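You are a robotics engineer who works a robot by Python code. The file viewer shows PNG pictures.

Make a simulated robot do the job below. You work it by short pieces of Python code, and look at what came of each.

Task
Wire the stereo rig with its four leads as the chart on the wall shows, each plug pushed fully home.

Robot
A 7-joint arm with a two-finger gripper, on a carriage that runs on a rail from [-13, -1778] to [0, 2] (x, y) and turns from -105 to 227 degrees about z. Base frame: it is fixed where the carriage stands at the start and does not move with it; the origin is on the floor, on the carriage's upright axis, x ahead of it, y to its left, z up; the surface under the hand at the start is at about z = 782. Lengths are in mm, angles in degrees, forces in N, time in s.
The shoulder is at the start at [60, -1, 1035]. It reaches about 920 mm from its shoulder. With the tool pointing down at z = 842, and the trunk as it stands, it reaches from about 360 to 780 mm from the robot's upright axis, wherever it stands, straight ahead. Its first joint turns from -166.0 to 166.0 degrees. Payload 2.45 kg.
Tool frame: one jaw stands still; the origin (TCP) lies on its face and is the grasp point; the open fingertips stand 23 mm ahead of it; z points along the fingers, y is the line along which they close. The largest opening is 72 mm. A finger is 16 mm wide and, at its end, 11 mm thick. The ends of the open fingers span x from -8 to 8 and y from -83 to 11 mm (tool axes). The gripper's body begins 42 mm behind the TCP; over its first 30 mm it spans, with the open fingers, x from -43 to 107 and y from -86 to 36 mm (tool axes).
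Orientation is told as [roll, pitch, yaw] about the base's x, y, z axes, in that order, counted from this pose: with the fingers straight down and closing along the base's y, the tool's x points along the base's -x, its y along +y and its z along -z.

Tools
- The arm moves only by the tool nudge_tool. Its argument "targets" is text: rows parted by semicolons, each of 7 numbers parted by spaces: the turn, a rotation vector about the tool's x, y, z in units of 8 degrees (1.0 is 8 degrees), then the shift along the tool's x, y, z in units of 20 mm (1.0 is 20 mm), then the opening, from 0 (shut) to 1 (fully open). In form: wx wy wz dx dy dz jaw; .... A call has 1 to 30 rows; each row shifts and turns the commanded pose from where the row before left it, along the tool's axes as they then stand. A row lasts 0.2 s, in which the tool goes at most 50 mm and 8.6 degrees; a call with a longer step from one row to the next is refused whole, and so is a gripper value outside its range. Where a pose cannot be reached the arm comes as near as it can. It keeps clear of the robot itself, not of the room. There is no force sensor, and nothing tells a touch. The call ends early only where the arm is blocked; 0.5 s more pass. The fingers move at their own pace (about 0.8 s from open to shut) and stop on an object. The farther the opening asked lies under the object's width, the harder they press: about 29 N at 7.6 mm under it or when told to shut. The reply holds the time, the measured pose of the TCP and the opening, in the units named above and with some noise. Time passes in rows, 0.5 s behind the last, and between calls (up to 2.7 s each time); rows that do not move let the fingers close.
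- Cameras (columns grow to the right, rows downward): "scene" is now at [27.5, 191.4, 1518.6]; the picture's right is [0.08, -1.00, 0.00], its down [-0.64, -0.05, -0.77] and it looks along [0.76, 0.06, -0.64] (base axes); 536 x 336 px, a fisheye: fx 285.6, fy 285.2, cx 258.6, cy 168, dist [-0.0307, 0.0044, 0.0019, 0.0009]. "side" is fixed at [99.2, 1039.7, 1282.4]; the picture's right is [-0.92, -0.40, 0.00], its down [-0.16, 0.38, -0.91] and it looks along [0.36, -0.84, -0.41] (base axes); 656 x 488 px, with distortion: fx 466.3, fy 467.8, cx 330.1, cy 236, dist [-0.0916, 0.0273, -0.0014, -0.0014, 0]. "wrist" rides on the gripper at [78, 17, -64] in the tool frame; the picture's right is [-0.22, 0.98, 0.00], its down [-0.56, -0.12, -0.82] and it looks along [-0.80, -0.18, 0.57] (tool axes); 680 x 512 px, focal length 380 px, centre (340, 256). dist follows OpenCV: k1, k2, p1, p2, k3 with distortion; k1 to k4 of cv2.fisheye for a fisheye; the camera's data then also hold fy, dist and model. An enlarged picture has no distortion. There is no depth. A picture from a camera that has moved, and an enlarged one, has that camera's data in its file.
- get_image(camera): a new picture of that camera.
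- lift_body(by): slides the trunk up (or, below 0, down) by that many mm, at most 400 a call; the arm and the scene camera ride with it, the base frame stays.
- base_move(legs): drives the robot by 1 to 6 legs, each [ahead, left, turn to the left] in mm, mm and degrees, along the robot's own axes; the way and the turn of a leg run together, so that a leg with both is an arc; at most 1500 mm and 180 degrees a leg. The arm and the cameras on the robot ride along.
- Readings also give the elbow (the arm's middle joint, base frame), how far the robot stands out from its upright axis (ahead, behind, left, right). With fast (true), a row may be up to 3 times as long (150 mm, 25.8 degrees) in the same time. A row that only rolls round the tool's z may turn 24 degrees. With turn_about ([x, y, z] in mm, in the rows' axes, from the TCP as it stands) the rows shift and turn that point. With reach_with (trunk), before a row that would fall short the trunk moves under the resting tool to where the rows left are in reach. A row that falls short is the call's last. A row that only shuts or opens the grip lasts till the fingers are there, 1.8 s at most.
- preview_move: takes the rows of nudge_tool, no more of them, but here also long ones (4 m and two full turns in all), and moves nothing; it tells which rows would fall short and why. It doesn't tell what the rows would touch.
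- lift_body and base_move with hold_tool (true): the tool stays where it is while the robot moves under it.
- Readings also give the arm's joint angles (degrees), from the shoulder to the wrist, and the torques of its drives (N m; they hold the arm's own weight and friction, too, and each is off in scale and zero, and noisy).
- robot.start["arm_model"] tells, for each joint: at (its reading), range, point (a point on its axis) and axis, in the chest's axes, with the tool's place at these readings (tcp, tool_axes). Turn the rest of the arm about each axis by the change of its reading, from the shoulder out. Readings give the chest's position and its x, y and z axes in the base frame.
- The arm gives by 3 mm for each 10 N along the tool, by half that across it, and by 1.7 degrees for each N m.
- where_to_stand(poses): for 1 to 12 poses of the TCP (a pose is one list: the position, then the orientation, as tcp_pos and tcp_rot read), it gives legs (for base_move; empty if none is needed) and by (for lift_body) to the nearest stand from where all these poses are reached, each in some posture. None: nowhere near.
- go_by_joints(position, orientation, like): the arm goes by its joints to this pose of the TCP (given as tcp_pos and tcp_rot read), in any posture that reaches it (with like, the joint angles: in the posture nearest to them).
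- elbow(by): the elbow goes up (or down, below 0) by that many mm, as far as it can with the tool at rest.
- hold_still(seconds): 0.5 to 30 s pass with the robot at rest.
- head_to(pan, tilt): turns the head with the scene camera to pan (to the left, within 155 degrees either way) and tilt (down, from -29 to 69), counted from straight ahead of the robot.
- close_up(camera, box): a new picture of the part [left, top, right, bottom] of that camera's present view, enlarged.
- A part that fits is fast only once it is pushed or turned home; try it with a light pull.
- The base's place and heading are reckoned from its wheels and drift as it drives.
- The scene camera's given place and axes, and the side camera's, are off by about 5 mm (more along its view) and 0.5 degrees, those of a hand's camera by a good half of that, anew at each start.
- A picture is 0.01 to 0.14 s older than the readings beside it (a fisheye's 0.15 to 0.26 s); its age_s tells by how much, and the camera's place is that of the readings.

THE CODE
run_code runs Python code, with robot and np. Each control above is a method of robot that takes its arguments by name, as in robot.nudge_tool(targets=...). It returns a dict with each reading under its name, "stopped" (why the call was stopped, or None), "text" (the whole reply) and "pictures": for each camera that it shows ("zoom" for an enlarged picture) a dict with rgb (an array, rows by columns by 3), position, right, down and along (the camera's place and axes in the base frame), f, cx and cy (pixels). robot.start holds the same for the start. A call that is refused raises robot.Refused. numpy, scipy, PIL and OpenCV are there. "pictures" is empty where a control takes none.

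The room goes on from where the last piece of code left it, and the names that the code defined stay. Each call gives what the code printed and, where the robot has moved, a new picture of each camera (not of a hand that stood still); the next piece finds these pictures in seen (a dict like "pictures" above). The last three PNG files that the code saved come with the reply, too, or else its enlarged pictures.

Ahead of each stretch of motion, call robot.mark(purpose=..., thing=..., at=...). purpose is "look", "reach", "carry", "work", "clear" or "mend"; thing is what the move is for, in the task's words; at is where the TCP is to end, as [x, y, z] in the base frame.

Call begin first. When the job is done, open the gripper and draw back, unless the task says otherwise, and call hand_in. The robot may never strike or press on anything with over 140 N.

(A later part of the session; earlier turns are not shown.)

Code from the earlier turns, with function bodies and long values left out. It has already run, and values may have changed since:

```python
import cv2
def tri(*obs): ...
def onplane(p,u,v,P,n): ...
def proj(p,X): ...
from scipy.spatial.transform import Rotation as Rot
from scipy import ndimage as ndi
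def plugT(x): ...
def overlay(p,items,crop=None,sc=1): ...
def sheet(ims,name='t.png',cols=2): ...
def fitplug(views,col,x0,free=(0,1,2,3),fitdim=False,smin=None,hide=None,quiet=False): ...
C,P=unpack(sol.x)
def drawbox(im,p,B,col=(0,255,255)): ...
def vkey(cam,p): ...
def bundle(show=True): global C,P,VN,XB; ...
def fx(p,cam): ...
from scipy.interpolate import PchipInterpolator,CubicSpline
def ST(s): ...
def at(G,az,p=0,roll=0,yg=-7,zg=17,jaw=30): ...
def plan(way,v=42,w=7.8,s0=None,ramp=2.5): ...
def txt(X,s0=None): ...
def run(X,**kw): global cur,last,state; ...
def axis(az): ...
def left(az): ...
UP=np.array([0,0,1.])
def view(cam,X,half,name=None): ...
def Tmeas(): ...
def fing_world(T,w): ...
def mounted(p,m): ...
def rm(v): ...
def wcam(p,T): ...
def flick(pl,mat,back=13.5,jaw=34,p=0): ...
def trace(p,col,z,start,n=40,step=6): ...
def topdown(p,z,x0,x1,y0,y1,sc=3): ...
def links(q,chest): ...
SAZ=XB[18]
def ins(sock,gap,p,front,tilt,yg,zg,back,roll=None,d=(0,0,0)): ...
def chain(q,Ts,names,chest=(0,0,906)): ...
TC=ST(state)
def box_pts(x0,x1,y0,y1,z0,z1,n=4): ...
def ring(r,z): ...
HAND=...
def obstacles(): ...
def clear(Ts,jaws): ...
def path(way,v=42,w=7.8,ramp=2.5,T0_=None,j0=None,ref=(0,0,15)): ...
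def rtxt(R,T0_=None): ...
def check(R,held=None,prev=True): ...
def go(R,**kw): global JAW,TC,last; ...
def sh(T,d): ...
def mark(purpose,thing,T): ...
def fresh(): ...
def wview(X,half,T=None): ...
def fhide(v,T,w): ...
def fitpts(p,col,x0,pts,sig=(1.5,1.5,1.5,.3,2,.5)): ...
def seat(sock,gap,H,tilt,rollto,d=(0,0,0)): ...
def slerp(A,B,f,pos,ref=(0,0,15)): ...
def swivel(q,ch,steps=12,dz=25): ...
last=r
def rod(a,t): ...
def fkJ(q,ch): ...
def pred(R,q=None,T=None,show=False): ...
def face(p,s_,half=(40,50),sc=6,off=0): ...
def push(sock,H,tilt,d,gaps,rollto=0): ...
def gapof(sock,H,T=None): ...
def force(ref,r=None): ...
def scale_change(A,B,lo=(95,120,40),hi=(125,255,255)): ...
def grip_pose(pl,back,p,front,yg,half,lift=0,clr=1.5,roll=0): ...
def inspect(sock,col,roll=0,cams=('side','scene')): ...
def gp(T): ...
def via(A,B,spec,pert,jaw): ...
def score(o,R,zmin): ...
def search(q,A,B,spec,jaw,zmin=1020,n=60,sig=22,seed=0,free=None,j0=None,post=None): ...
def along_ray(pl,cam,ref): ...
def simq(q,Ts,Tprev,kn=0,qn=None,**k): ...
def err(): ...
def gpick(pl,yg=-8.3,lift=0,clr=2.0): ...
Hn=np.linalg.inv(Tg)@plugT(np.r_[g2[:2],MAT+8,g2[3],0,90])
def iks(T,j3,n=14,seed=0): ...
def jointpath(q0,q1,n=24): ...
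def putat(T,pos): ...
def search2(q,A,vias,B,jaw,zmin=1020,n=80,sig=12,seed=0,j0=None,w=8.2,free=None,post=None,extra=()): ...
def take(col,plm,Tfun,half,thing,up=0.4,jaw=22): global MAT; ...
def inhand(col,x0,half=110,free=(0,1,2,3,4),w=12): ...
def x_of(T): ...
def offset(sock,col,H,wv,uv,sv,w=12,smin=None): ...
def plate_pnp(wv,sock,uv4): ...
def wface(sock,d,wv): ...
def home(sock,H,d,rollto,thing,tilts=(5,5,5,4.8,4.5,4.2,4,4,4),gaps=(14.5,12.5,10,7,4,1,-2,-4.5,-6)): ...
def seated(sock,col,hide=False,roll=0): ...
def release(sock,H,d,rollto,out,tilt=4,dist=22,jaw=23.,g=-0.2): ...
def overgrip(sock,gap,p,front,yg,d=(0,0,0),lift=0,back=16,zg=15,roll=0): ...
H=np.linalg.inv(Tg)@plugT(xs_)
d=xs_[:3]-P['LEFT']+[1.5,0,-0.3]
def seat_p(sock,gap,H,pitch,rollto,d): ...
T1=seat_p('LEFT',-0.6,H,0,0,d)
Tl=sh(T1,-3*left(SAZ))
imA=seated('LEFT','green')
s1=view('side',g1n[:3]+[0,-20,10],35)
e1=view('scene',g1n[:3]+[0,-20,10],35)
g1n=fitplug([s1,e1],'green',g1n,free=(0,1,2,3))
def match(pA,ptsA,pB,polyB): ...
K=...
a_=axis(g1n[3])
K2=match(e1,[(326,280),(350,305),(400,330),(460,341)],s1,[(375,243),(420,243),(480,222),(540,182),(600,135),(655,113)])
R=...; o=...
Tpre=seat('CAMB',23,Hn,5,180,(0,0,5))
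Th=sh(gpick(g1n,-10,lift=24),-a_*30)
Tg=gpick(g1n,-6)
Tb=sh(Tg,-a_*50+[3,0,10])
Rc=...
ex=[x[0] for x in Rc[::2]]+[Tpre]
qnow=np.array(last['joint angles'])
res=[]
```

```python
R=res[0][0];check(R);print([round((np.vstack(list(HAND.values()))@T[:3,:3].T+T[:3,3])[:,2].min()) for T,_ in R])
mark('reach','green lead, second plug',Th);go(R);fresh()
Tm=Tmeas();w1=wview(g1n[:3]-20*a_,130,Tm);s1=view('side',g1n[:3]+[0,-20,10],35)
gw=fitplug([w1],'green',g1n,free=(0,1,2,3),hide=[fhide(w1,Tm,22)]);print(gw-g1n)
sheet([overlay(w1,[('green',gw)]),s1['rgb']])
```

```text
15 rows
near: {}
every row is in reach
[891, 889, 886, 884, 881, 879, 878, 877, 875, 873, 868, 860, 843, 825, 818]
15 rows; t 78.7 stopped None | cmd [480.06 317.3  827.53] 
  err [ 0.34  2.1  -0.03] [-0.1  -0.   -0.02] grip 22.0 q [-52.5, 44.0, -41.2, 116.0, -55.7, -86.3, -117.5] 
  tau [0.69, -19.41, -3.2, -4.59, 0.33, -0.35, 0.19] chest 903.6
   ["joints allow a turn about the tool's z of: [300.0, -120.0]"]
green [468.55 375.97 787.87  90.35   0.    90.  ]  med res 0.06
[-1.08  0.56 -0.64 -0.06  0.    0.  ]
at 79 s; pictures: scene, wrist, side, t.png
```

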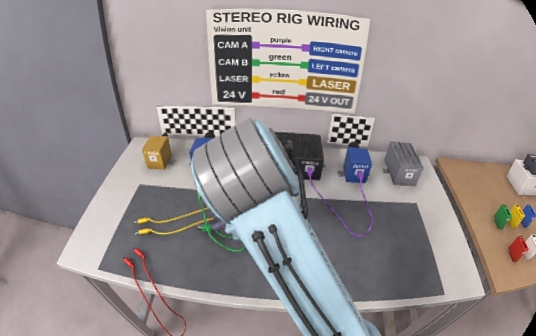

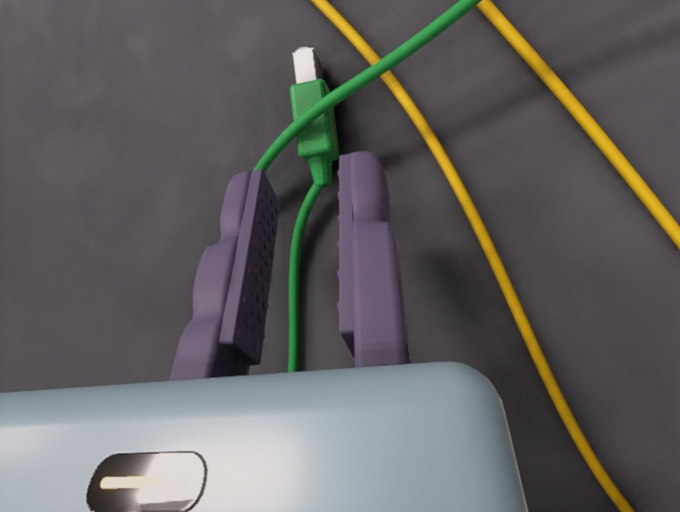

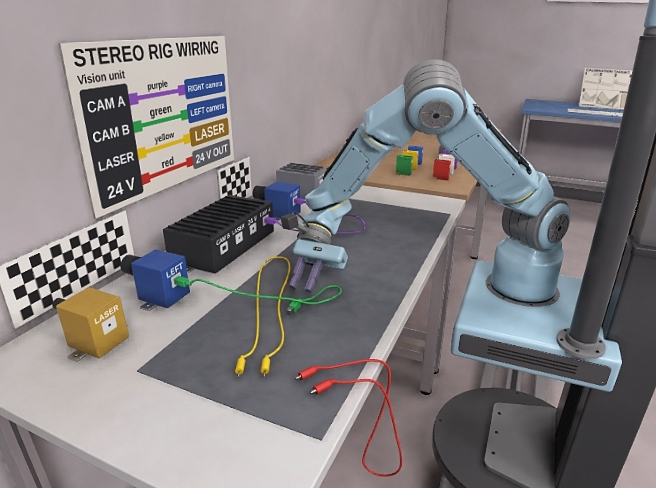

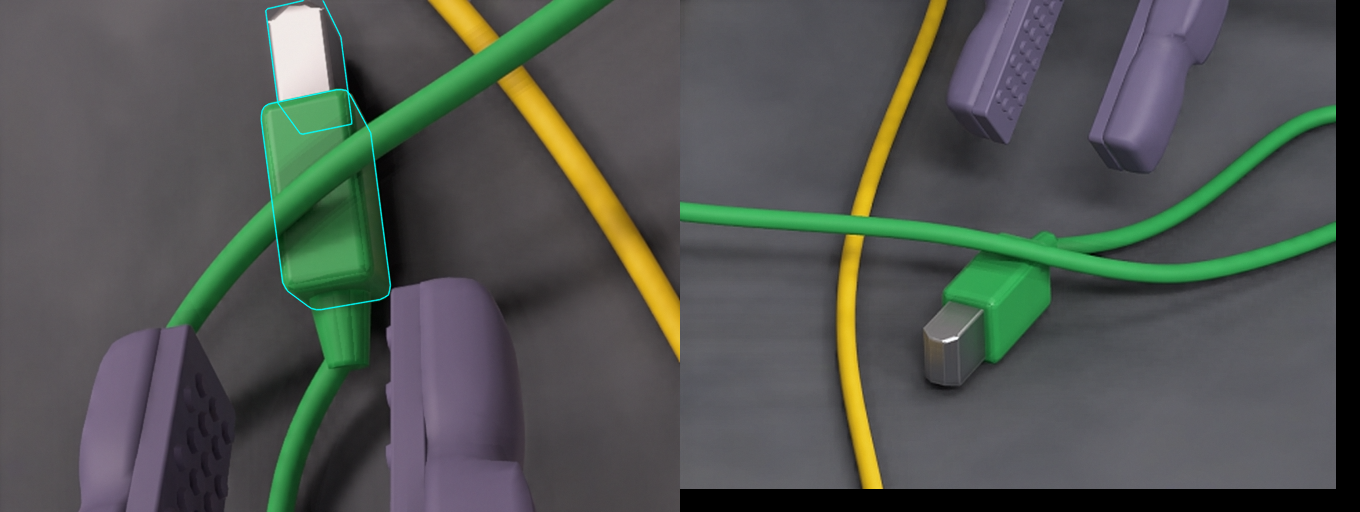

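```python
pc_=gw.copy();pc_[:3]-=err();MAT=pc_[2]-8+0.8
Tg=gpick(pc_,-8.8);T_a=sh(gpick(pc_,-9.5,lift=4),-a_*29);T_b=sh(gpick(pc_,-9.2,lift=0.5),-a_*20);MAT=781.3
R=path([(T_a,22),(T_b,22),(Tg,22)],v=8,ramp=1.5);check(R,prev=False);go(R);fresh()
Tm=Tmeas();w1=wview(g1n[:3]-10*a_,130,Tm);s1=view('side',g1n[:3]+[0,-20,10],35)
gw2=fitplug([w1],'green',gw,free=(0,1,2,3),hide=[fhide(w1,Tm,22)]);print(gw2-gw,(np.linalg.inv(Tm)@plugT(gw2))[:3,3])
sheet([overlay(w1,[('green',gw2)]),s1['rgb']])
```

```text
8 rows
near: {'fing-table': (1.4, 7), 'motor-table': (12.6, 7)}
8 rows; t 80.5 stopped None | cmd [477.18 345.74 802.93] 
  err [ 0.52  2.56 -0.43] [-0.    0.06 -0.17] grip 22.0 q [-53.7, 47.2, -38.4, 114.2, -52.5, -83.7, -119.0] 
  tau [0.13, -20.32, -3.37, -4.32, 0.5, -0.47, 0.14] chest 903.6
   ["joints allow a turn about the tool's z of: [310.0, -120.0]"]
green [468.3  376.16 788.67  92.45   0.    90.  ]  med res 0.03
[-0.26  0.19  0.8   2.09  0.    0.  ] [ 5.73 -9.3  30.6 ]
at 81 s; pictures: scene, wrist, side, t.png
```

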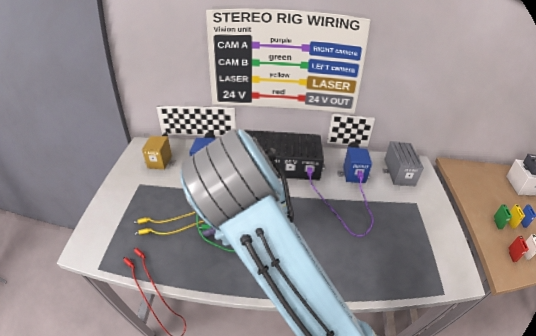

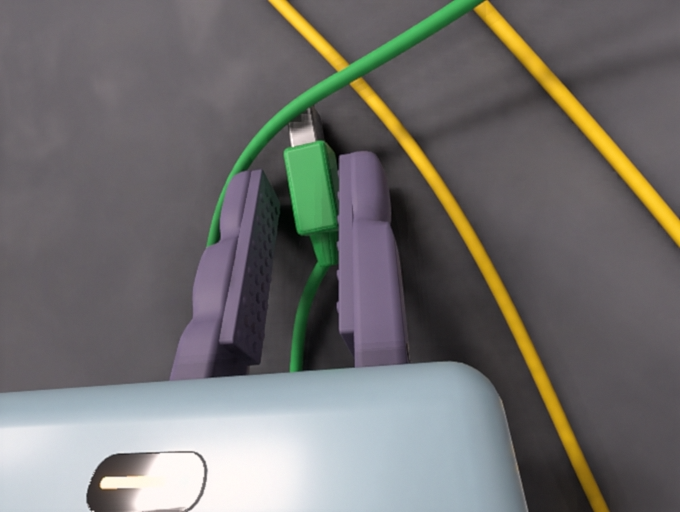

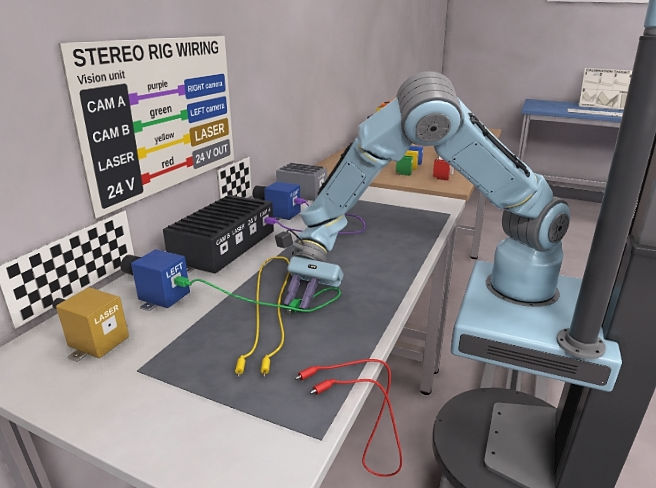

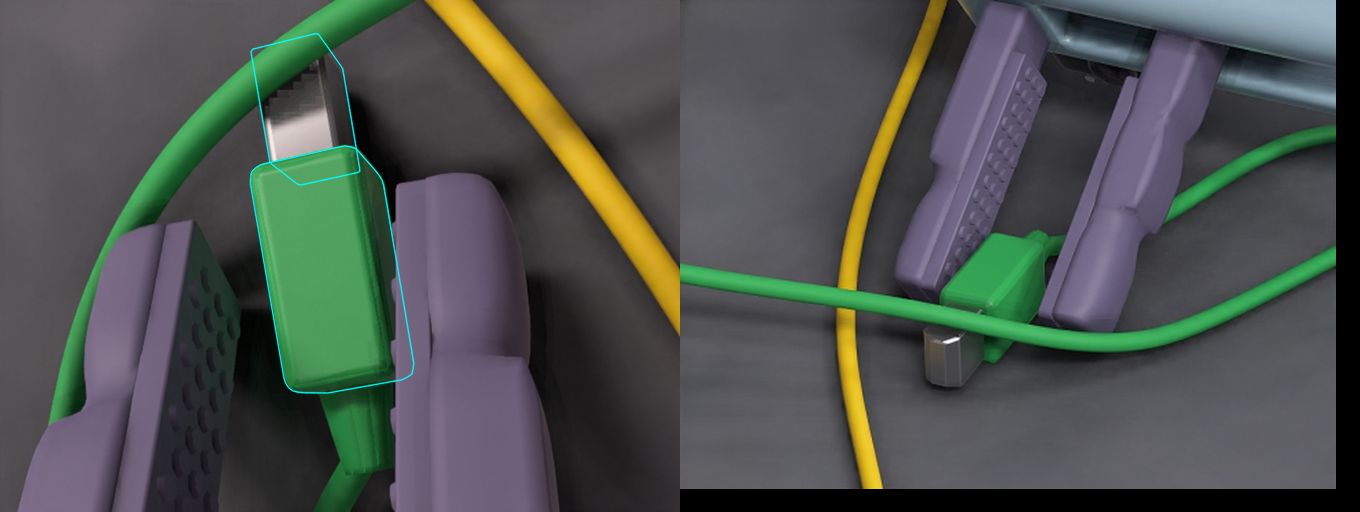

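```python
go([(TC,0.)]);fresh()
x0=gw2.copy();x0[3]=90.4;x0[:3]-=3*left(90.4)
w1,xh,H=inhand('green',x0);print(H)
sheet([overlay(w1,[('green',xh)])],cols=1)
def seat2(sock,gap,H,pitch,rollto,d=(0,0,0)):
    k=np.clip((13+gap)/2,6,13);Pl=plugT([0,0,0,SAZ,pitch,rollto])
    Pl[:3,3]=P[sock]+np.array(d,float)+axis(SAZ)*(k-gap)-Pl[:3,0]*k
    return Pl@np.linalg.inv(H)
Tpre=seat2('CAMB',23,H,-3,176,(-2,0,5.5));print('tilt',np.degrees(np.arcsin(-Tpre[2,2])))
Tfin=seat2('CAMB',-1,H,-2,176,(0,0,0));print('tilt',np.degrees(np.arcsin(-Tfin[2,2])));clear([Tfin],[12])
Ta_=sh(TC,-a_*25+[1,0,3]);Tb=sh(TC,-a_*56+[6,0,9])
R=path([(Ta_,0),(Tb,0),(slerp(TC,Tpre,0.3,[520,272,850]),0),(slerp(TC,Tpre,0.78,[595,255,866]),0),(Tpre,0)],ramp=2.5,v=30);o=pred(R+[(Tfin,0)],show=True);check(R,12)
```

```text
1 rows; t 81.3 stopped None | cmd [477.18 345.74 802.93] 
  err [ 0.52  2.56 -0.43] [-0.    0.06 -0.17] grip 12.0 q [-53.7, 47.2, -38.4, 114.2, -52.5, -83.8, -119.0] 
  tau [0.52, -20.18, -3.0, -4.85, 0.45, -0.44, 0.17] chest 903.6
   ["joints allow a turn about the tool's z of: [310.0, -120.0]"]
green [471.14 376.33 788.13  90.77  -1.56  90.  ]  med res 0.05
[[ 0.58  0.81  0.01  5.4 ]
 [-0.01 -0.    1.   -6.45]
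 [ 0.81 -0.58  0.01 31.06]
 [ 0.    0.    0.    1.  ]]
tilt 5.199218006838716
tilt 4.384569259007405
near: {'body-table': (7.8, 0), 'motor-table': (18.2, 0), 'cam-table': (12.3, 0), 'cam-VU': (18.4, 0), 'flange-table': (8.1, 0), 'wrist-table': (7.2, 0), 'fing-VU': (1.7, 0)}
[[ -53.   47.  -39.  115.  -53.  -84. -119.  269.  240. 1158.    0.]
 [ -52.   46.  -39.  116.  -54.  -86. -120.  273.  232. 1162.    0.]
 [ -49.   46.  -40.  117.  -55.  -88. -121.  282.  219. 1166.    0.]
 [ -45.   44.  -39.  118.  -54.  -91. -117.  291.  199. 1174.    0.]
 [ -42.   43.  -36.  118.  -52.  -92. -112.  298.  183. 1180.    0.]
 [ -39.   42.  -33.  119.  -49.  -93. -107.  303.  169. 1184.    0.]
 [ -36.   41.  -30.  120.  -45.  -95. -103.  309.  156. 1186.    0.]
 [ -33.   41.  -27.  120.  -42.  -96.  -98.  316.  144. 1186.    0.]
 [ -30.   41.  -24.  121.  -38.  -97.  -94.  324.  133. 1185.    0.]
 [ -27.   42.  -20.  121.  -34.  -98.  -90.  330.  123. 1183.    0.]
 [ -25.   42.  -17.  122.  -29.  -98.  -86.  336.  114. 1181.    0.]
 [ -23.   42.  -14.  122.  -25.  -97.  -83.  339.  107. 1180.    0.]
 [ -21.   42.  -12.  123.  -20.  -96.  -79.  342.  102. 1180.    0.]
 [ -20.   42.   -9.  123.  -16.  -95.  -76.  343.   99. 1179.    0.]
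 [ -20.   42.   -7.  123.  -11.  -92.  -73.  344.   98. 1180.    0.]
 [ -20.   42.   -6.  122.   -7.  -88.  -70.  344.  100. 1178.    0.]
 [ -20.   44.   -4.  120.   -2.  -86.  -68.  351.  103. 1170.    0.]
 [ -20.   46.   -2.  117.    3.  -83.  -65.  362.  107. 1156.    0.]
 [ -20.   48.   -1.  115.    5.  -81.  -63.  369.  109. 1147.    0.]
 [ -20.   49.   -0.  114.    6.  -81.  -63.  371.  110. 1143.    0.]
 [ -19.   51.   -1.  109.    4.  -79.  -62.  382.  111. 1128.    0.]]
pred q [-19.  51.  -1. 109.   4. -79. -62.] elbow [ 382.  111. 1128.] min elbow z 1128.0 max err 0.0 limit margin [111.  67. 107.  24. 109.  66.  51.]
20 rows
near: {'motor-table': (13.1, 0), 'fing-table': (2.0, 0), 'body-table': (15.2, 19), 'flange-table': (16.3, 19), 'wrist-table': (16.3, 19), 'cam-table': (18.7, 19)}
every row is in reach
at 81 s; pictures: scene, wrist, side, t.png
```

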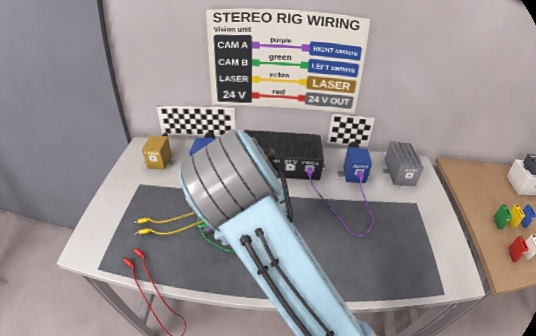

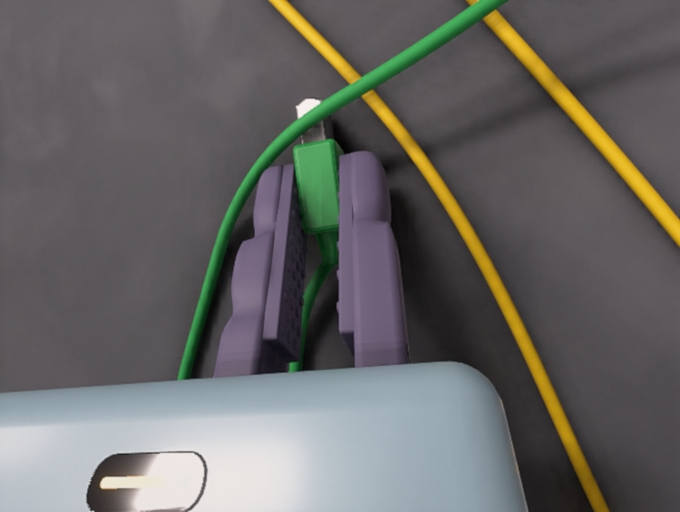

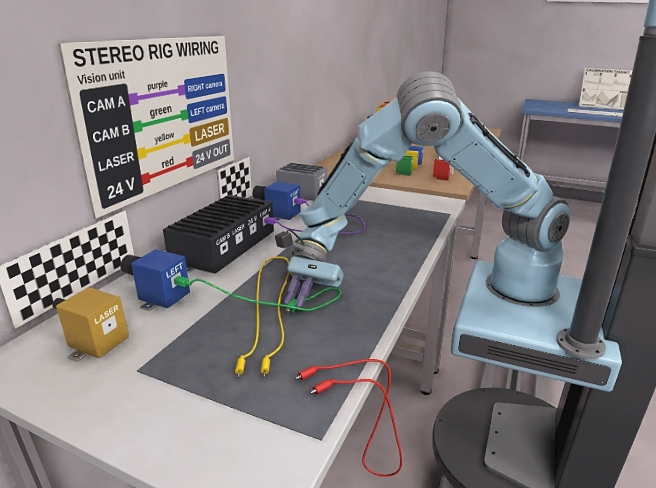

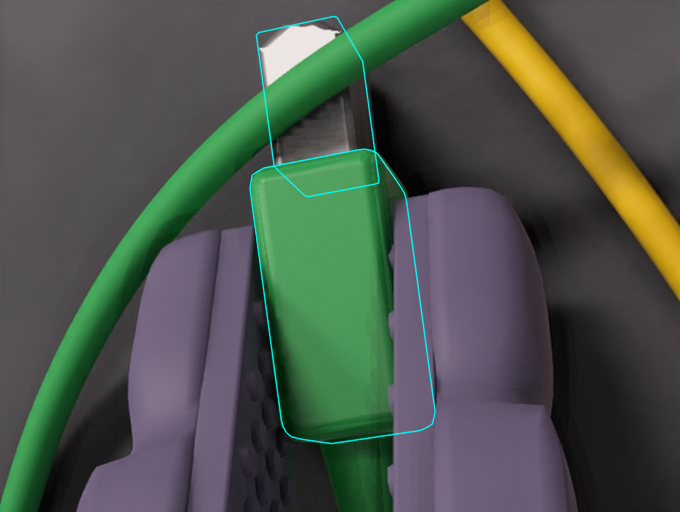

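```python
x0[3]=90.25;x0[4]=0
w1,xh,H=inhand('green',x0,free=(0,1,2));print(H)
Tpre=seat2('CAMB',23,H,-3,176,(-2,0,5.5))
R=path([(Ta_,0),(Tb,0),(slerp(TC,Tpre,0.3,[520,272,850]),0),(slerp(TC,Tpre,0.78,[595,255,866]),0),(Tpre,0)],ramp=2.5,v=30)
mark('carry','green lead, plug for CAM B',Tpre);go(R);fresh();ref=last
w2=wview(P['CAMB']-[18,0,0],140,TC);s1=view('side',P['CAMB']-[15,0,0],25);s2=view('side',[560,260,820],90)
Pl=TC@H
sheet([overlay(w2,[('green',Pl)]),overlay(s1,[('green',Pl)]),s2['rgb'],seated('LEFT','green')])
```

```text
green [471.17 376.43 788.32  90.25   0.    90.  ]  med res 0.06
[[ 0.6   0.8   0.    5.61]
 [-0.   -0.    1.   -6.43]
 [ 0.8  -0.6   0.   31.02]
 [ 0.    0.    0.    1.  ]]
20 rows; t 85.8 stopped None | cmd [644.03 252.4  828.75] 
  err [0.27 2.6  0.95] [-0.21 -0.06  0.05] grip 12.0 q [-18.8, 48.7, -0.2, 113.9, 4.1, -81.3, -62.5] 
  tau [0.49, -23.19, 0.2, -4.33, -0.12, -1.05, -0.04] chest 903.4
   ["joints allow a turn about the tool's z of: [360.0, -220.0]"]
LEFT gap 0.02 dz -0.53 pitch -0.7
at 86 s; pictures: scene, wrist, side, t.png
```

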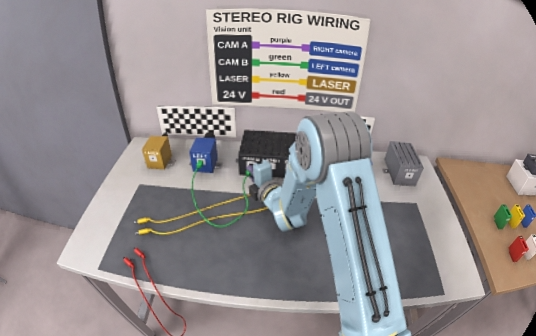

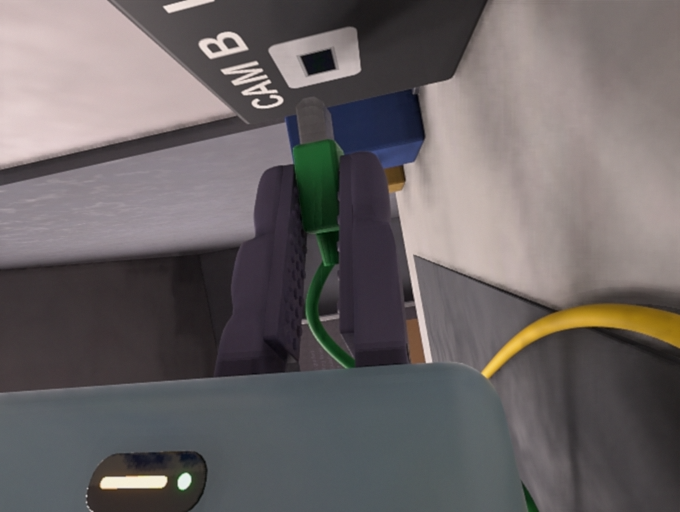

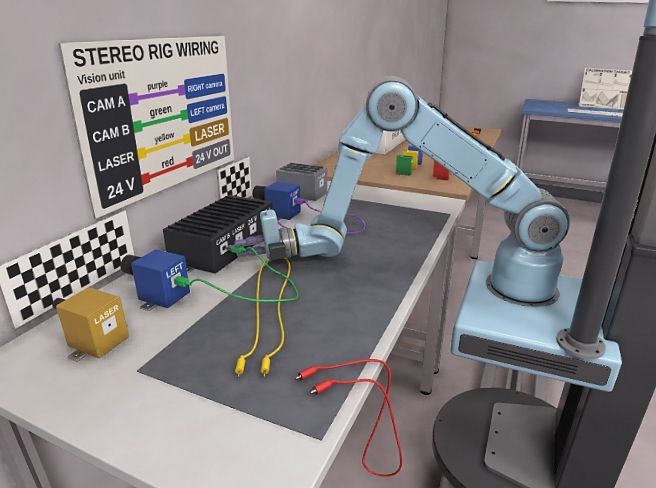

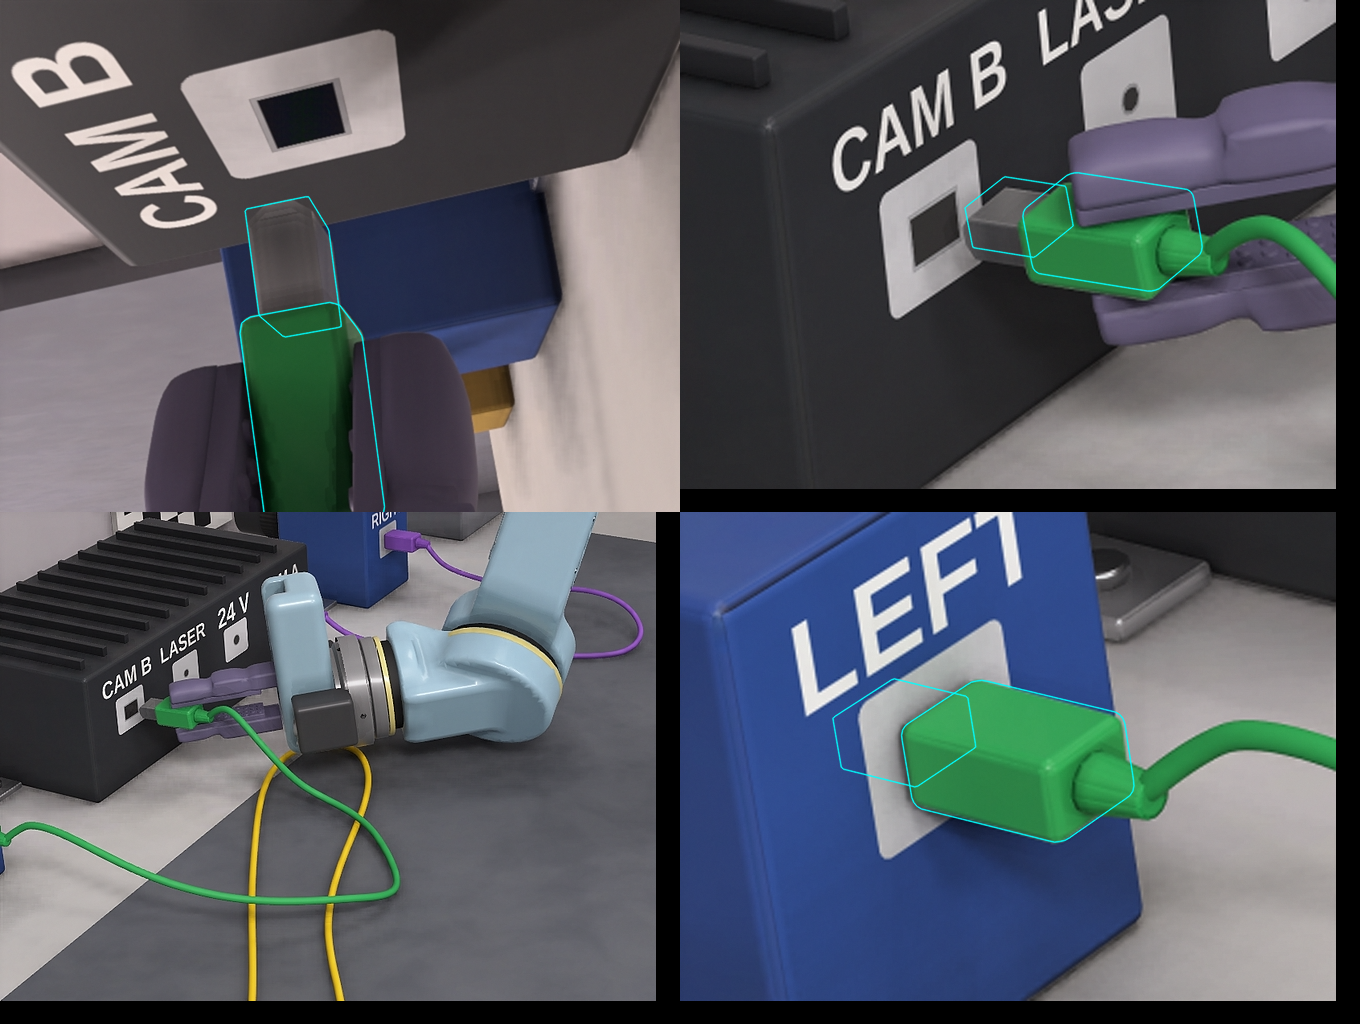

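```python
def holeuv(wv,uv0,rad=45):
    g=wv['rgb'].astype(float).max(2);u0,v0=map(int,uv0);s=g[v0-rad:v0+rad,u0-rad:u0+rad]
    lab,n=ndi.label(s<g[v0,u0]+30);m=ndi.binary_fill_holes(lab==lab[rad,rad]);ys,xs=np.nonzero(m)
    X=np.array([onplane(wv,u+u0-rad,v+v0-rad,Pk_,axis(SAZ)) for u,v in zip(xs[::7],ys[::7])]);c=(X.max(0)+X.min(0))/2;print('hole extent',np.ptp(X,axis=0));return proj(wv,c)
Pk_=P['CAMB'];uv=holeuv(w2,(303,116),60);print(uv)
d,xs=offset('CAMB','green',H,w2,uv,s1)
R=path([(seat2('CAMB',16,H,-2.6,176,d),0)],v=4,ramp=1);check(R,12,prev=False);go(R);fresh();ref=last
w2=wview(P['CAMB']-[15,0,0],130,TC);s1=view('side',P['CAMB']-[15,0,0],25)
sheet([overlay(w2,[('green',TC@H)]),wface('CAMB',d,w2),overlay(s1,[('green',sh(TC@H,-d))])])
```

```text
hole extent [ 0.11 12.84  8.98]
[302.79 116.92]
green [672.83 267.92 831.42  -0.51  -3.   176.  ]  med res 0.08
socket in commanded frame minus P [-0.49 -0.91  1.27] miss 0.14
4 rows
near: {'body-table': (9.7, 3), 'cam-table': (13.9, 3), 'flange-table': (10.1, 3), 'wrist-table': (9.4, 3), 'fing-VU': (19.0, 3)}
4 rows; t 87.1 stopped None | cmd [652.56 251.42 824.23] 
  err [1.84 3.08 0.27] [ 0.09 -0.06  0.06] grip 12.0 q [-18.4, 50.1, -0.3, 111.9, 3.4, -81.1, -62.1] 
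  tau [-0.05, -23.02, 0.32, -5.29, -0.13, -0.87, -0.02] chest 903.4
   ["joints allow a turn about the tool's z of: [360.0, -220.0]"]
at 87 s; pictures: scene, wrist, side, t.png
```

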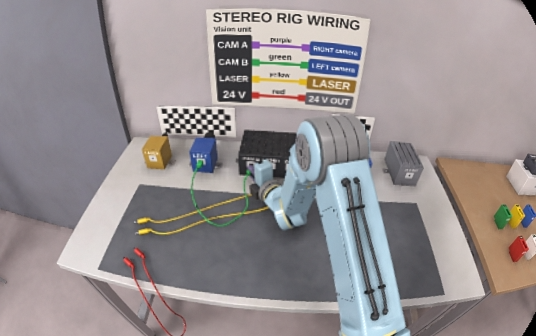

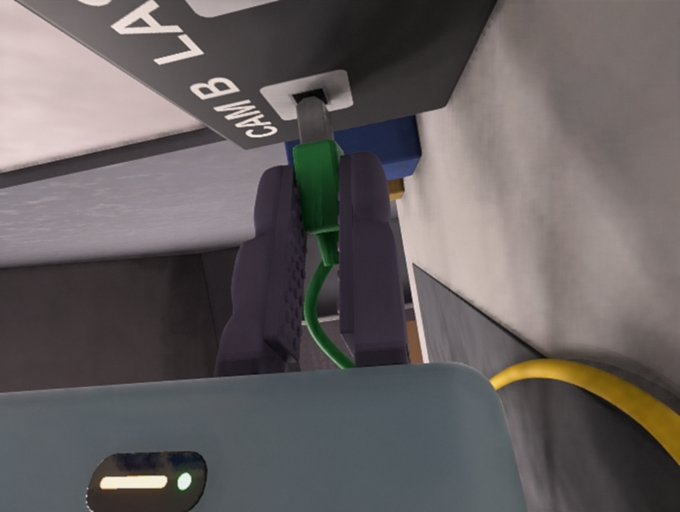

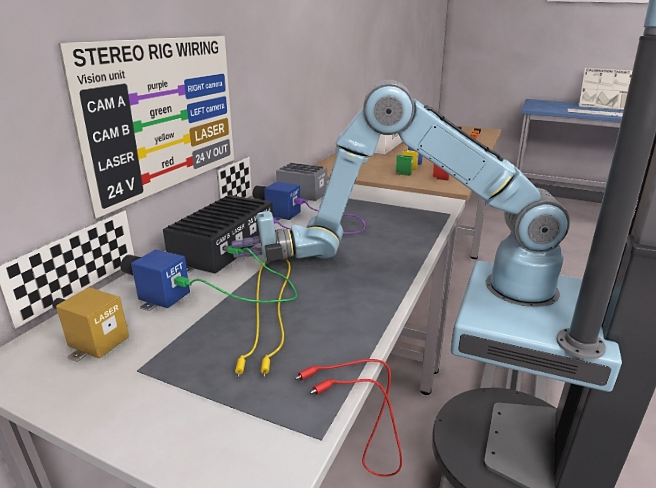

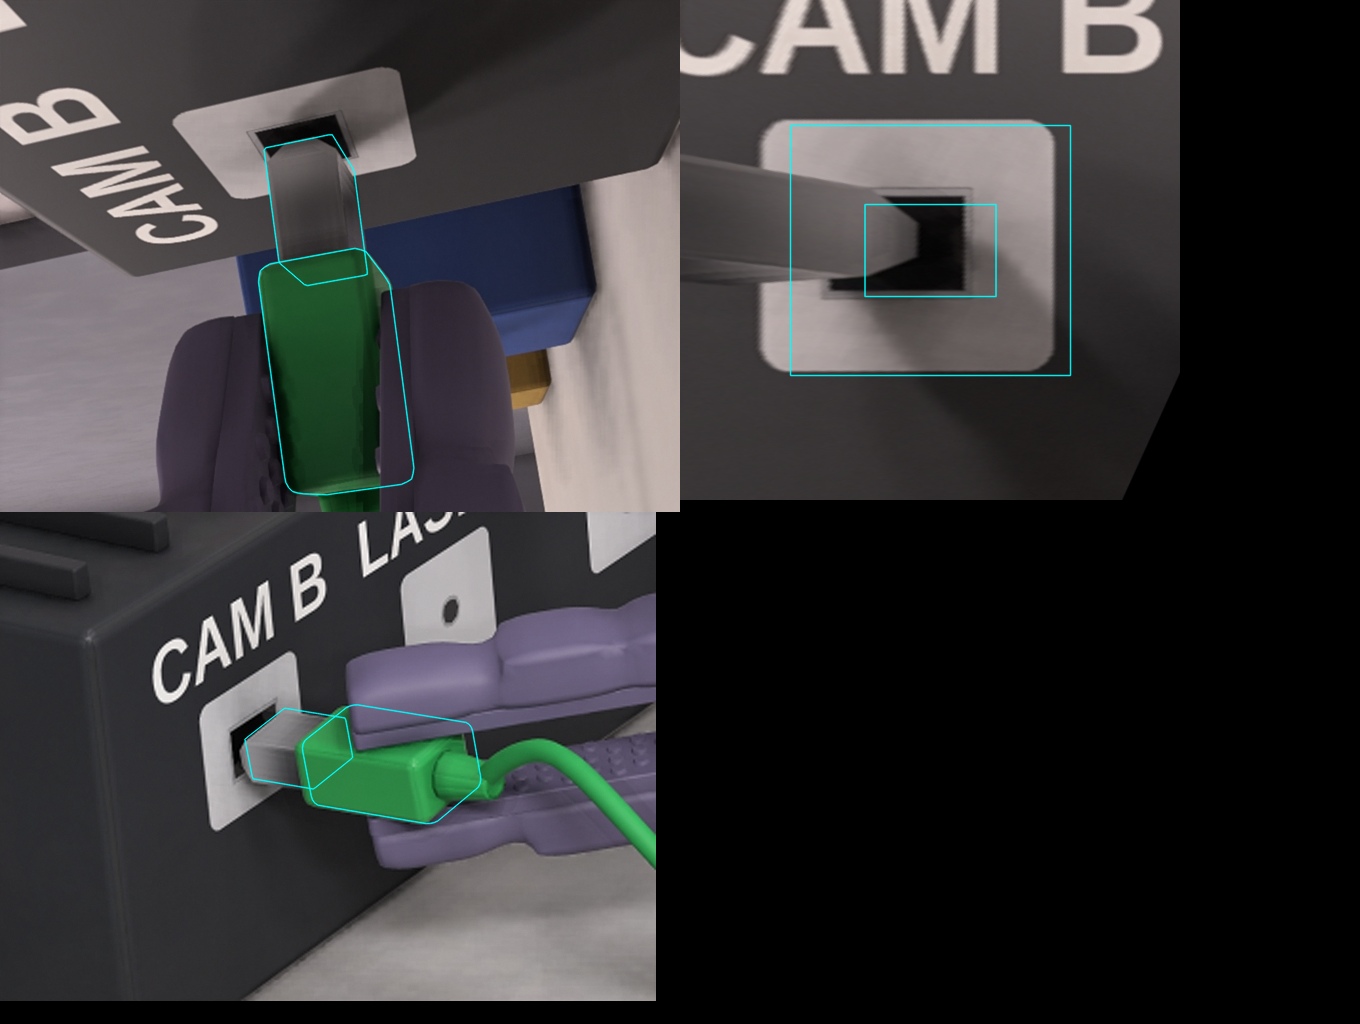

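```python
uv=proj(w2,P['CAMB']+d+3.35*left(SAZ)+0.6*UP)
d,xs=offset('CAMB','green',H,w2,uv,s1)
R=[(seat2('CAMB',g,H,p_,176,d-[0,0.5*(g<0),0]),0) for g,p_ in zip((14,12.5,10,7,4,1,-2,-5,-7.5,-8.5),(-2.6,-2.5,-2.4,-2.2,-2,-2,-2,-2,-2,-2))]
check(R,12,prev=False);mark('work','green lead, push the plug home in CAM B',R[-1][0]);go(R);print('force',force(ref));fresh()
w4=wview(P['CAMB']-[2,0,0],57,Tmeas())
sheet([np.clip(w4['rgb']*1.6,0,255).astype(np.uint8),seated('CAMB','green',True)])
```

```text
green [682.91 266.96 826.86  -0.51  -2.6  176.  ]  med res 0.09
socket in commanded frame minus P [-1.91 -1.12  1.46] miss 0.08
10 rows
near: {'body-table': (8.7, 6), 'cam-table': (13.4, 6), 'flange-table': (8.6, 6), 'wrist-table': (7.3, 6), 'fing-VU': (0.0, 7), 'motor-table': (19.0, 6), 'cam-VU': (9.3, 9)}
10 rows; t 89.2 stopped None | cmd [675.68 250.5  823.74] 
  err [-6.78  3.5   1.16] [ 0.15 -0.04  0.78] grip 11.8 q [-17.8, 51.3, -0.8, 108.6, 0.9, -79.8, -61.1] 
  tau [6.95, -25.15, -3.82, -12.33, 2.65, -0.07, 0.08] chest 904.4
   ["joints allow a turn about the tool's z of: [360.0, -220.0]"]
force [23.4  -0.14  0.88]
CAMB gap 0.65 dz 0.3 pitch -3.7
at 89 s; pictures: scene, wrist, side, t.png
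```

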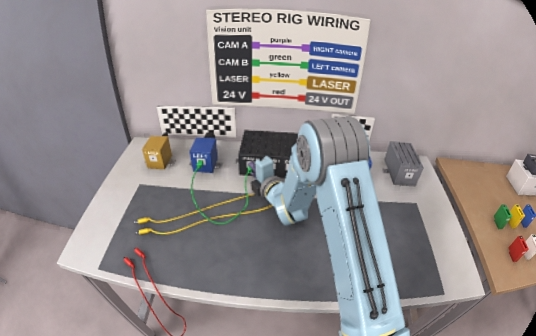

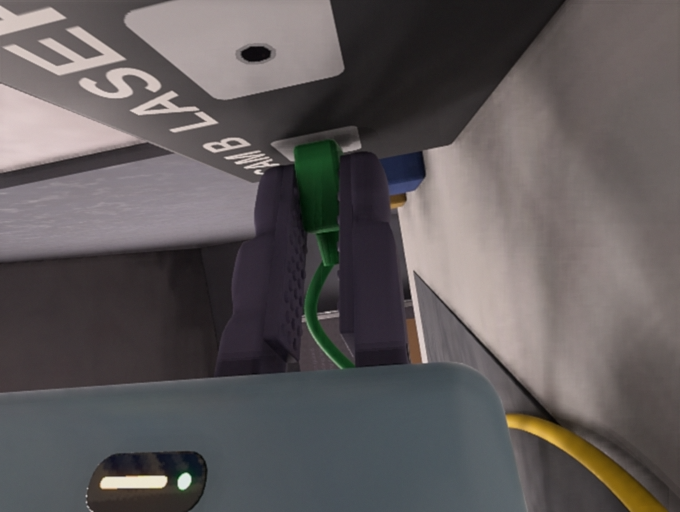

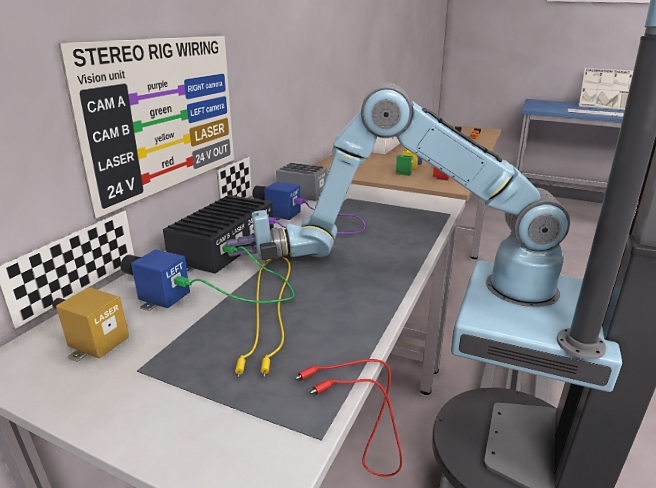

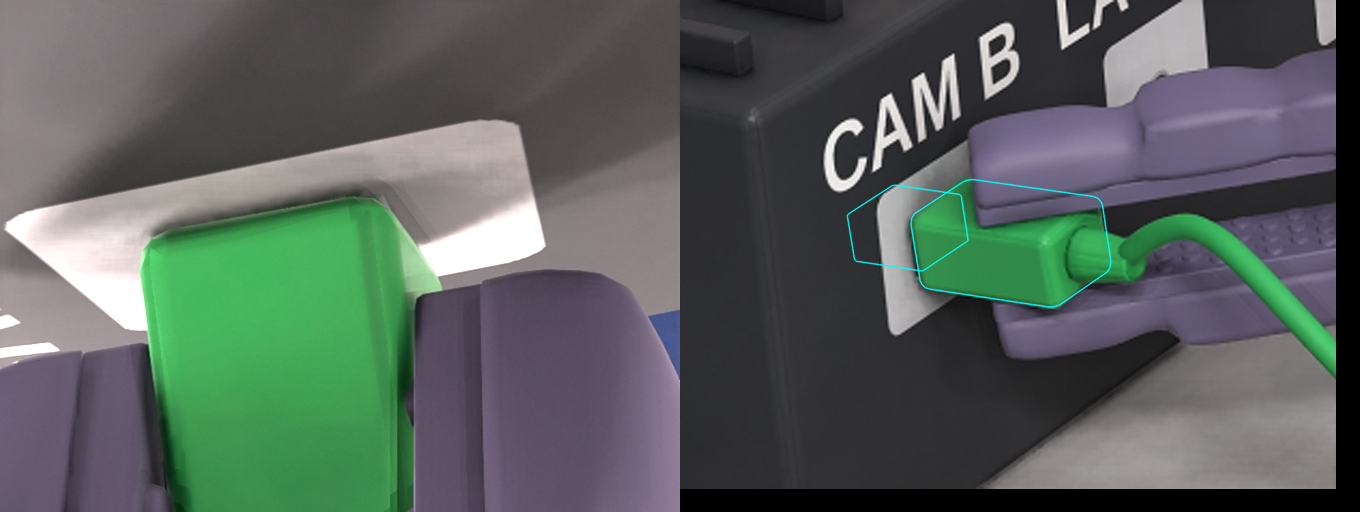

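```python
def platefit(wv,sock,rad=330):
    """place of the socket's plate in the camera's frame of reference, from its bright outline"""
    return None
sv=view('side',P['CAMB']-[12,0,0],22);Tm=Tmeas()
for dy in(-0.5,0,0.5):
    x=np.r_[P['CAMB']+[0,dy,0],SAZ,-2,-4]
    xs=fitplug([sv],'green',x,free=(0,2,3,4),hide=[fhide(sv,Tm,12)],quiet=True);print(dy,'gap',(P['CAMB'][0]-xs[0]).round(2),xs[2]-P['CAMB'][2],xs[3:])
w5=wview(P['CAMB']-[12,0,0],110,Tm)
xw=fitplug([w5],'green',x_of(Tm@H),free=(0,1,2,3,4),hide=[fhide(w5,Tm,12)],smin=60);print('slip in hand',xw-x_of(Tm@H))
c=proj(sv,P['CAMB']).astype(int);im=cv2.resize(sv['rgb'][c[1]-80:c[1]+90,c[0]-70:c[0]+160],None,fx=3,fy=3,interpolation=cv2.INTER_CUBIC)
sv2=view('side',P['LEFT']-[12,0,0],22);c=proj(sv2,P['LEFT']).astype(int);im2=cv2.resize(sv2['rgb'][c[1]-80:c[1]+90,c[0]-70:c[0]+160],None,fx=3,fy=3,interpolation=cv2.INTER_CUBIC)
sheet([im,im2])
```

```text
-0.5 gap 0.56 0.3479687667908138 [-2.72 -3.91 -4.  ]
0 gap 0.96 0.6477103127635928 [-2.8  -3.96 -4.  ]
0.5 gap 1.36 0.9500502682820979 [-2.86 -3.99 -4.  ]
green [695.95 267.11 828.91   1.23  -1.74 176.15]  med res 0.06
slip in hand [-1.21 -1.6  -0.47  0.95  0.22  0.  ]
at 89 s; pictures: t.png
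```

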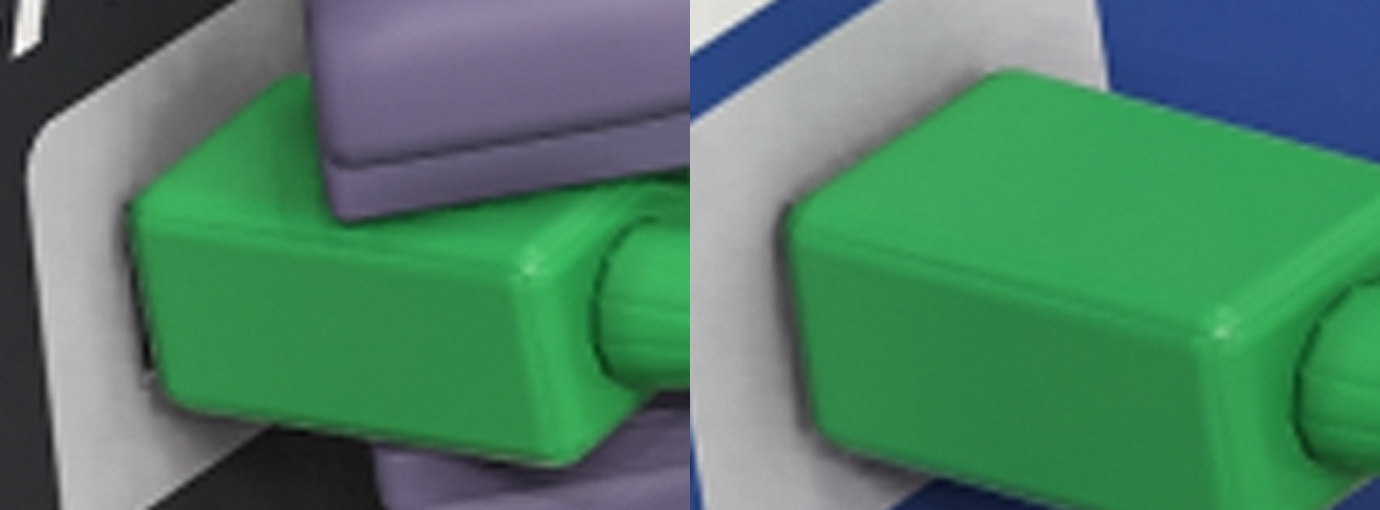

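```python
def yawabout(T,X,deg):
    A=np.eye(4);A[:3,:3]=Rot.from_euler('z',deg,degrees=True).as_matrix();return sh(A@sh(T,-np.array(X)),X)
def sB(g,yaw=-2.0,p_=-1.6): return yawabout(seat2('CAMB',g,H,p_,176,d+[0,0.3,0]),P['CAMB']+d-axis(SAZ)*g,yaw)
R=[(sB(-8.5,-1,-1.8),0),(sB(-9),0)];check(R,12,prev=False);go(R);print('force',force(ref));fresh()
w4=wview(P['CAMB']-[2,0,0],57,Tmeas());sv=view('side',P['CAMB']-[12,0,0],22)
c=proj(sv,P['CAMB']).astype(int);im=cv2.resize(sv['rgb'][c[1]-80:c[1]+90,c[0]-70:c[0]+160],None,fx=3,fy=3,interpolation=cv2.INTER_CUBIC)
_=seated('CAMB','green',True)
sheet([np.clip(w4['rgb']*1.6,0,255).astype(np.uint8),im])
```

```text
2 rows
near: {'body-table': (8.2, 1), 'motor-table': (18.4, 1), 'cam-table': (13.3, 1), 'cam-VU': (11.6, 0), 'flange-table': (7.7, 1), 'wrist-table': (6.1, 1), 'fing-VU': (0.0, 0)}
2 rows; t 90.0 stopped None | cmd [675.74 252.29 823.5 ] 
  err [-6.44  1.91 -0.2 ] [ 0.27 -0.31  1.1 ] grip 11.8 q [-18.5, 51.6, -0.6, 108.9, 4.2, -80.6, -62.4] 
  tau [3.47, -22.72, -1.33, -11.47, 3.26, 0.08, 0.1] chest 904.2
   ["joints allow a turn about the tool's z of: [360.0, -210.0]"]
force [24.31  5.6  -3.12]
CAMB gap 0.07 dz 0.16 pitch -1.7
at 90 s; pictures: scene, wrist, side, t.png
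```

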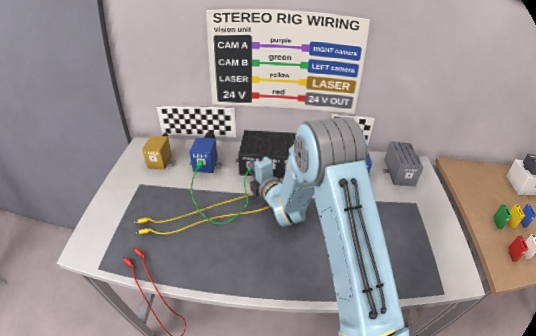

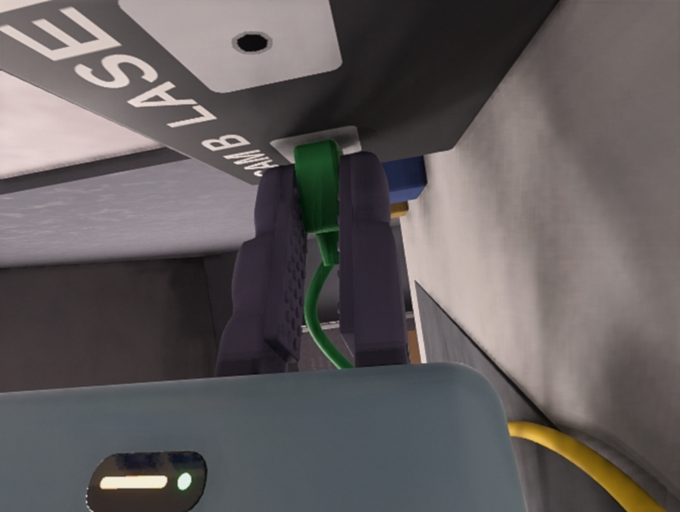

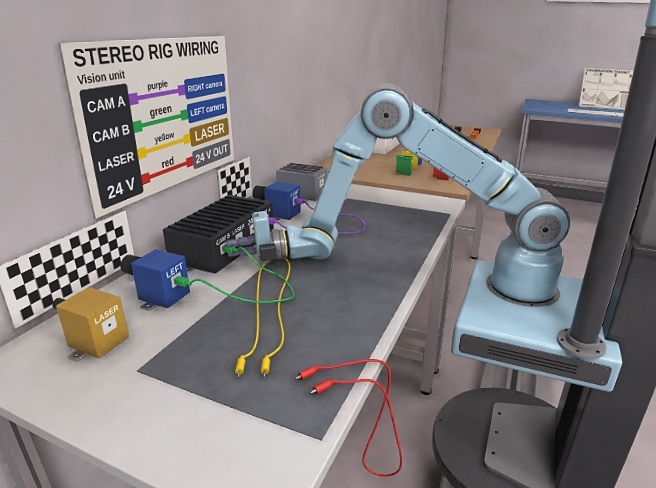

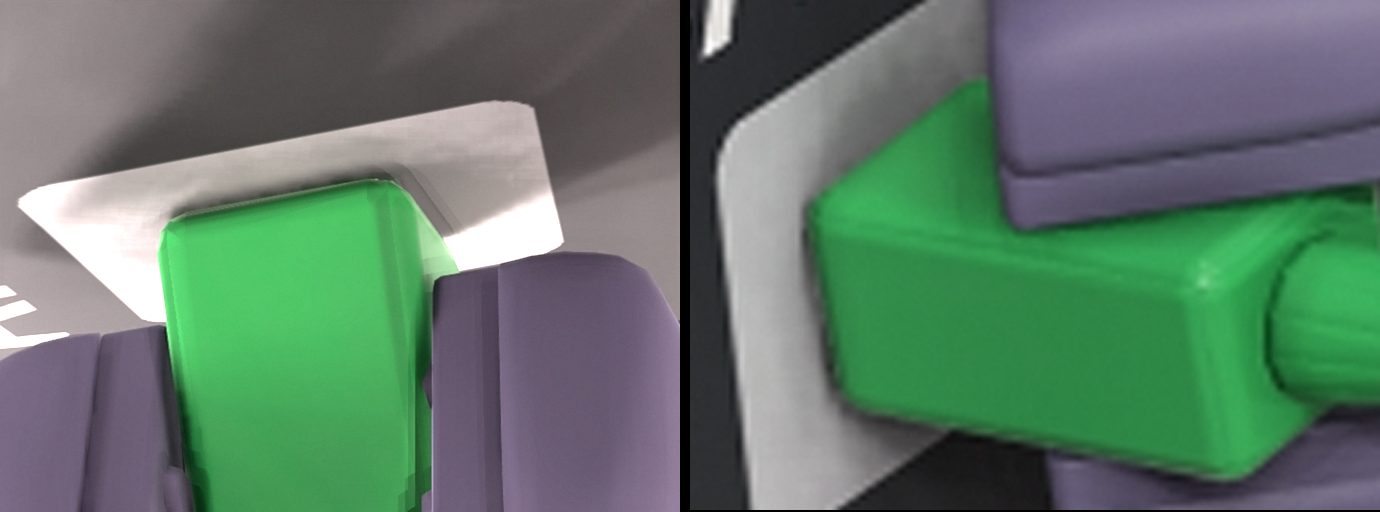

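```python
R=[(sB(g),0) for g in(-4.5,-0.5,1.3)];mark('work','green lead, light pull on the plug in CAM B',R[-1][0]);go(R);print('force',force(ref));fresh()
_=seated('CAMB','green',True)
def dip(T,deg,zp=-35):
    X=T[:3,:3]@[0,0,zp]+T[:3,3];k=np.cross(UP,T[:3,2]);A=np.eye(4);A[:3,:3]=Rot.from_rotvec(k/np.linalg.norm(k)*np.radians(deg)).as_matrix();return sh(A@sh(T,-X),X)
T1=sB(-1.8);T2=sh(dip(T1,2.6),[0.3,0,-0.7]);out=np.array([-0.12,-1,0])
R=[(T1,0.),(T1,23.),(T2,23.)]+path([(sh(T2,out*19),23),(sh(T2,out*26+[-16,0,36]),23)],T0_=T2,j0=23,v=13,ramp=1.5);check(R,prev=False);pred(R)
```

```text
3 rows; t 90.7 stopped None | cmd [665.44 252.38 823.53] 
  err [ 3.56  2.22 -0.23] [ 0.43 -0.2   0.2 ] grip 11.8 q [-18.7, 51.3, -0.5, 109.4, 5.4, -80.8, -62.8] 
  tau [0.18, -23.53, 0.55, -3.46, 0.34, -0.94, 0.02] chest 904.3
   ["joints allow a turn about the tool's z of: [360.0, -210.0]"]
force [-6.53 -3.26  1.44]
CAMB gap 0.12 dz -0.0 pitch -2.2
9 rows
near: {'body-table': (7.9, 2), 'motor-table': (18.1, 2), 'cam-table': (13.3, 1), 'flange-table': (7.7, 0), 'wrist-table': (6.1, 1), 'fing-VU': (1.3, 2), 'cam-plugCAMA': (3.6, 5)}
pred q [-18.  44.  -2. 115.   1. -76. -62.] elbow [ 357.   94. 1167.] min elbow z 1128.0 max err 0.0 limit margin [144.  67. 145.  32. 159.  84. 109.]
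at 91 s; pictures: scene, wrist, side, 388_zoom.png
```

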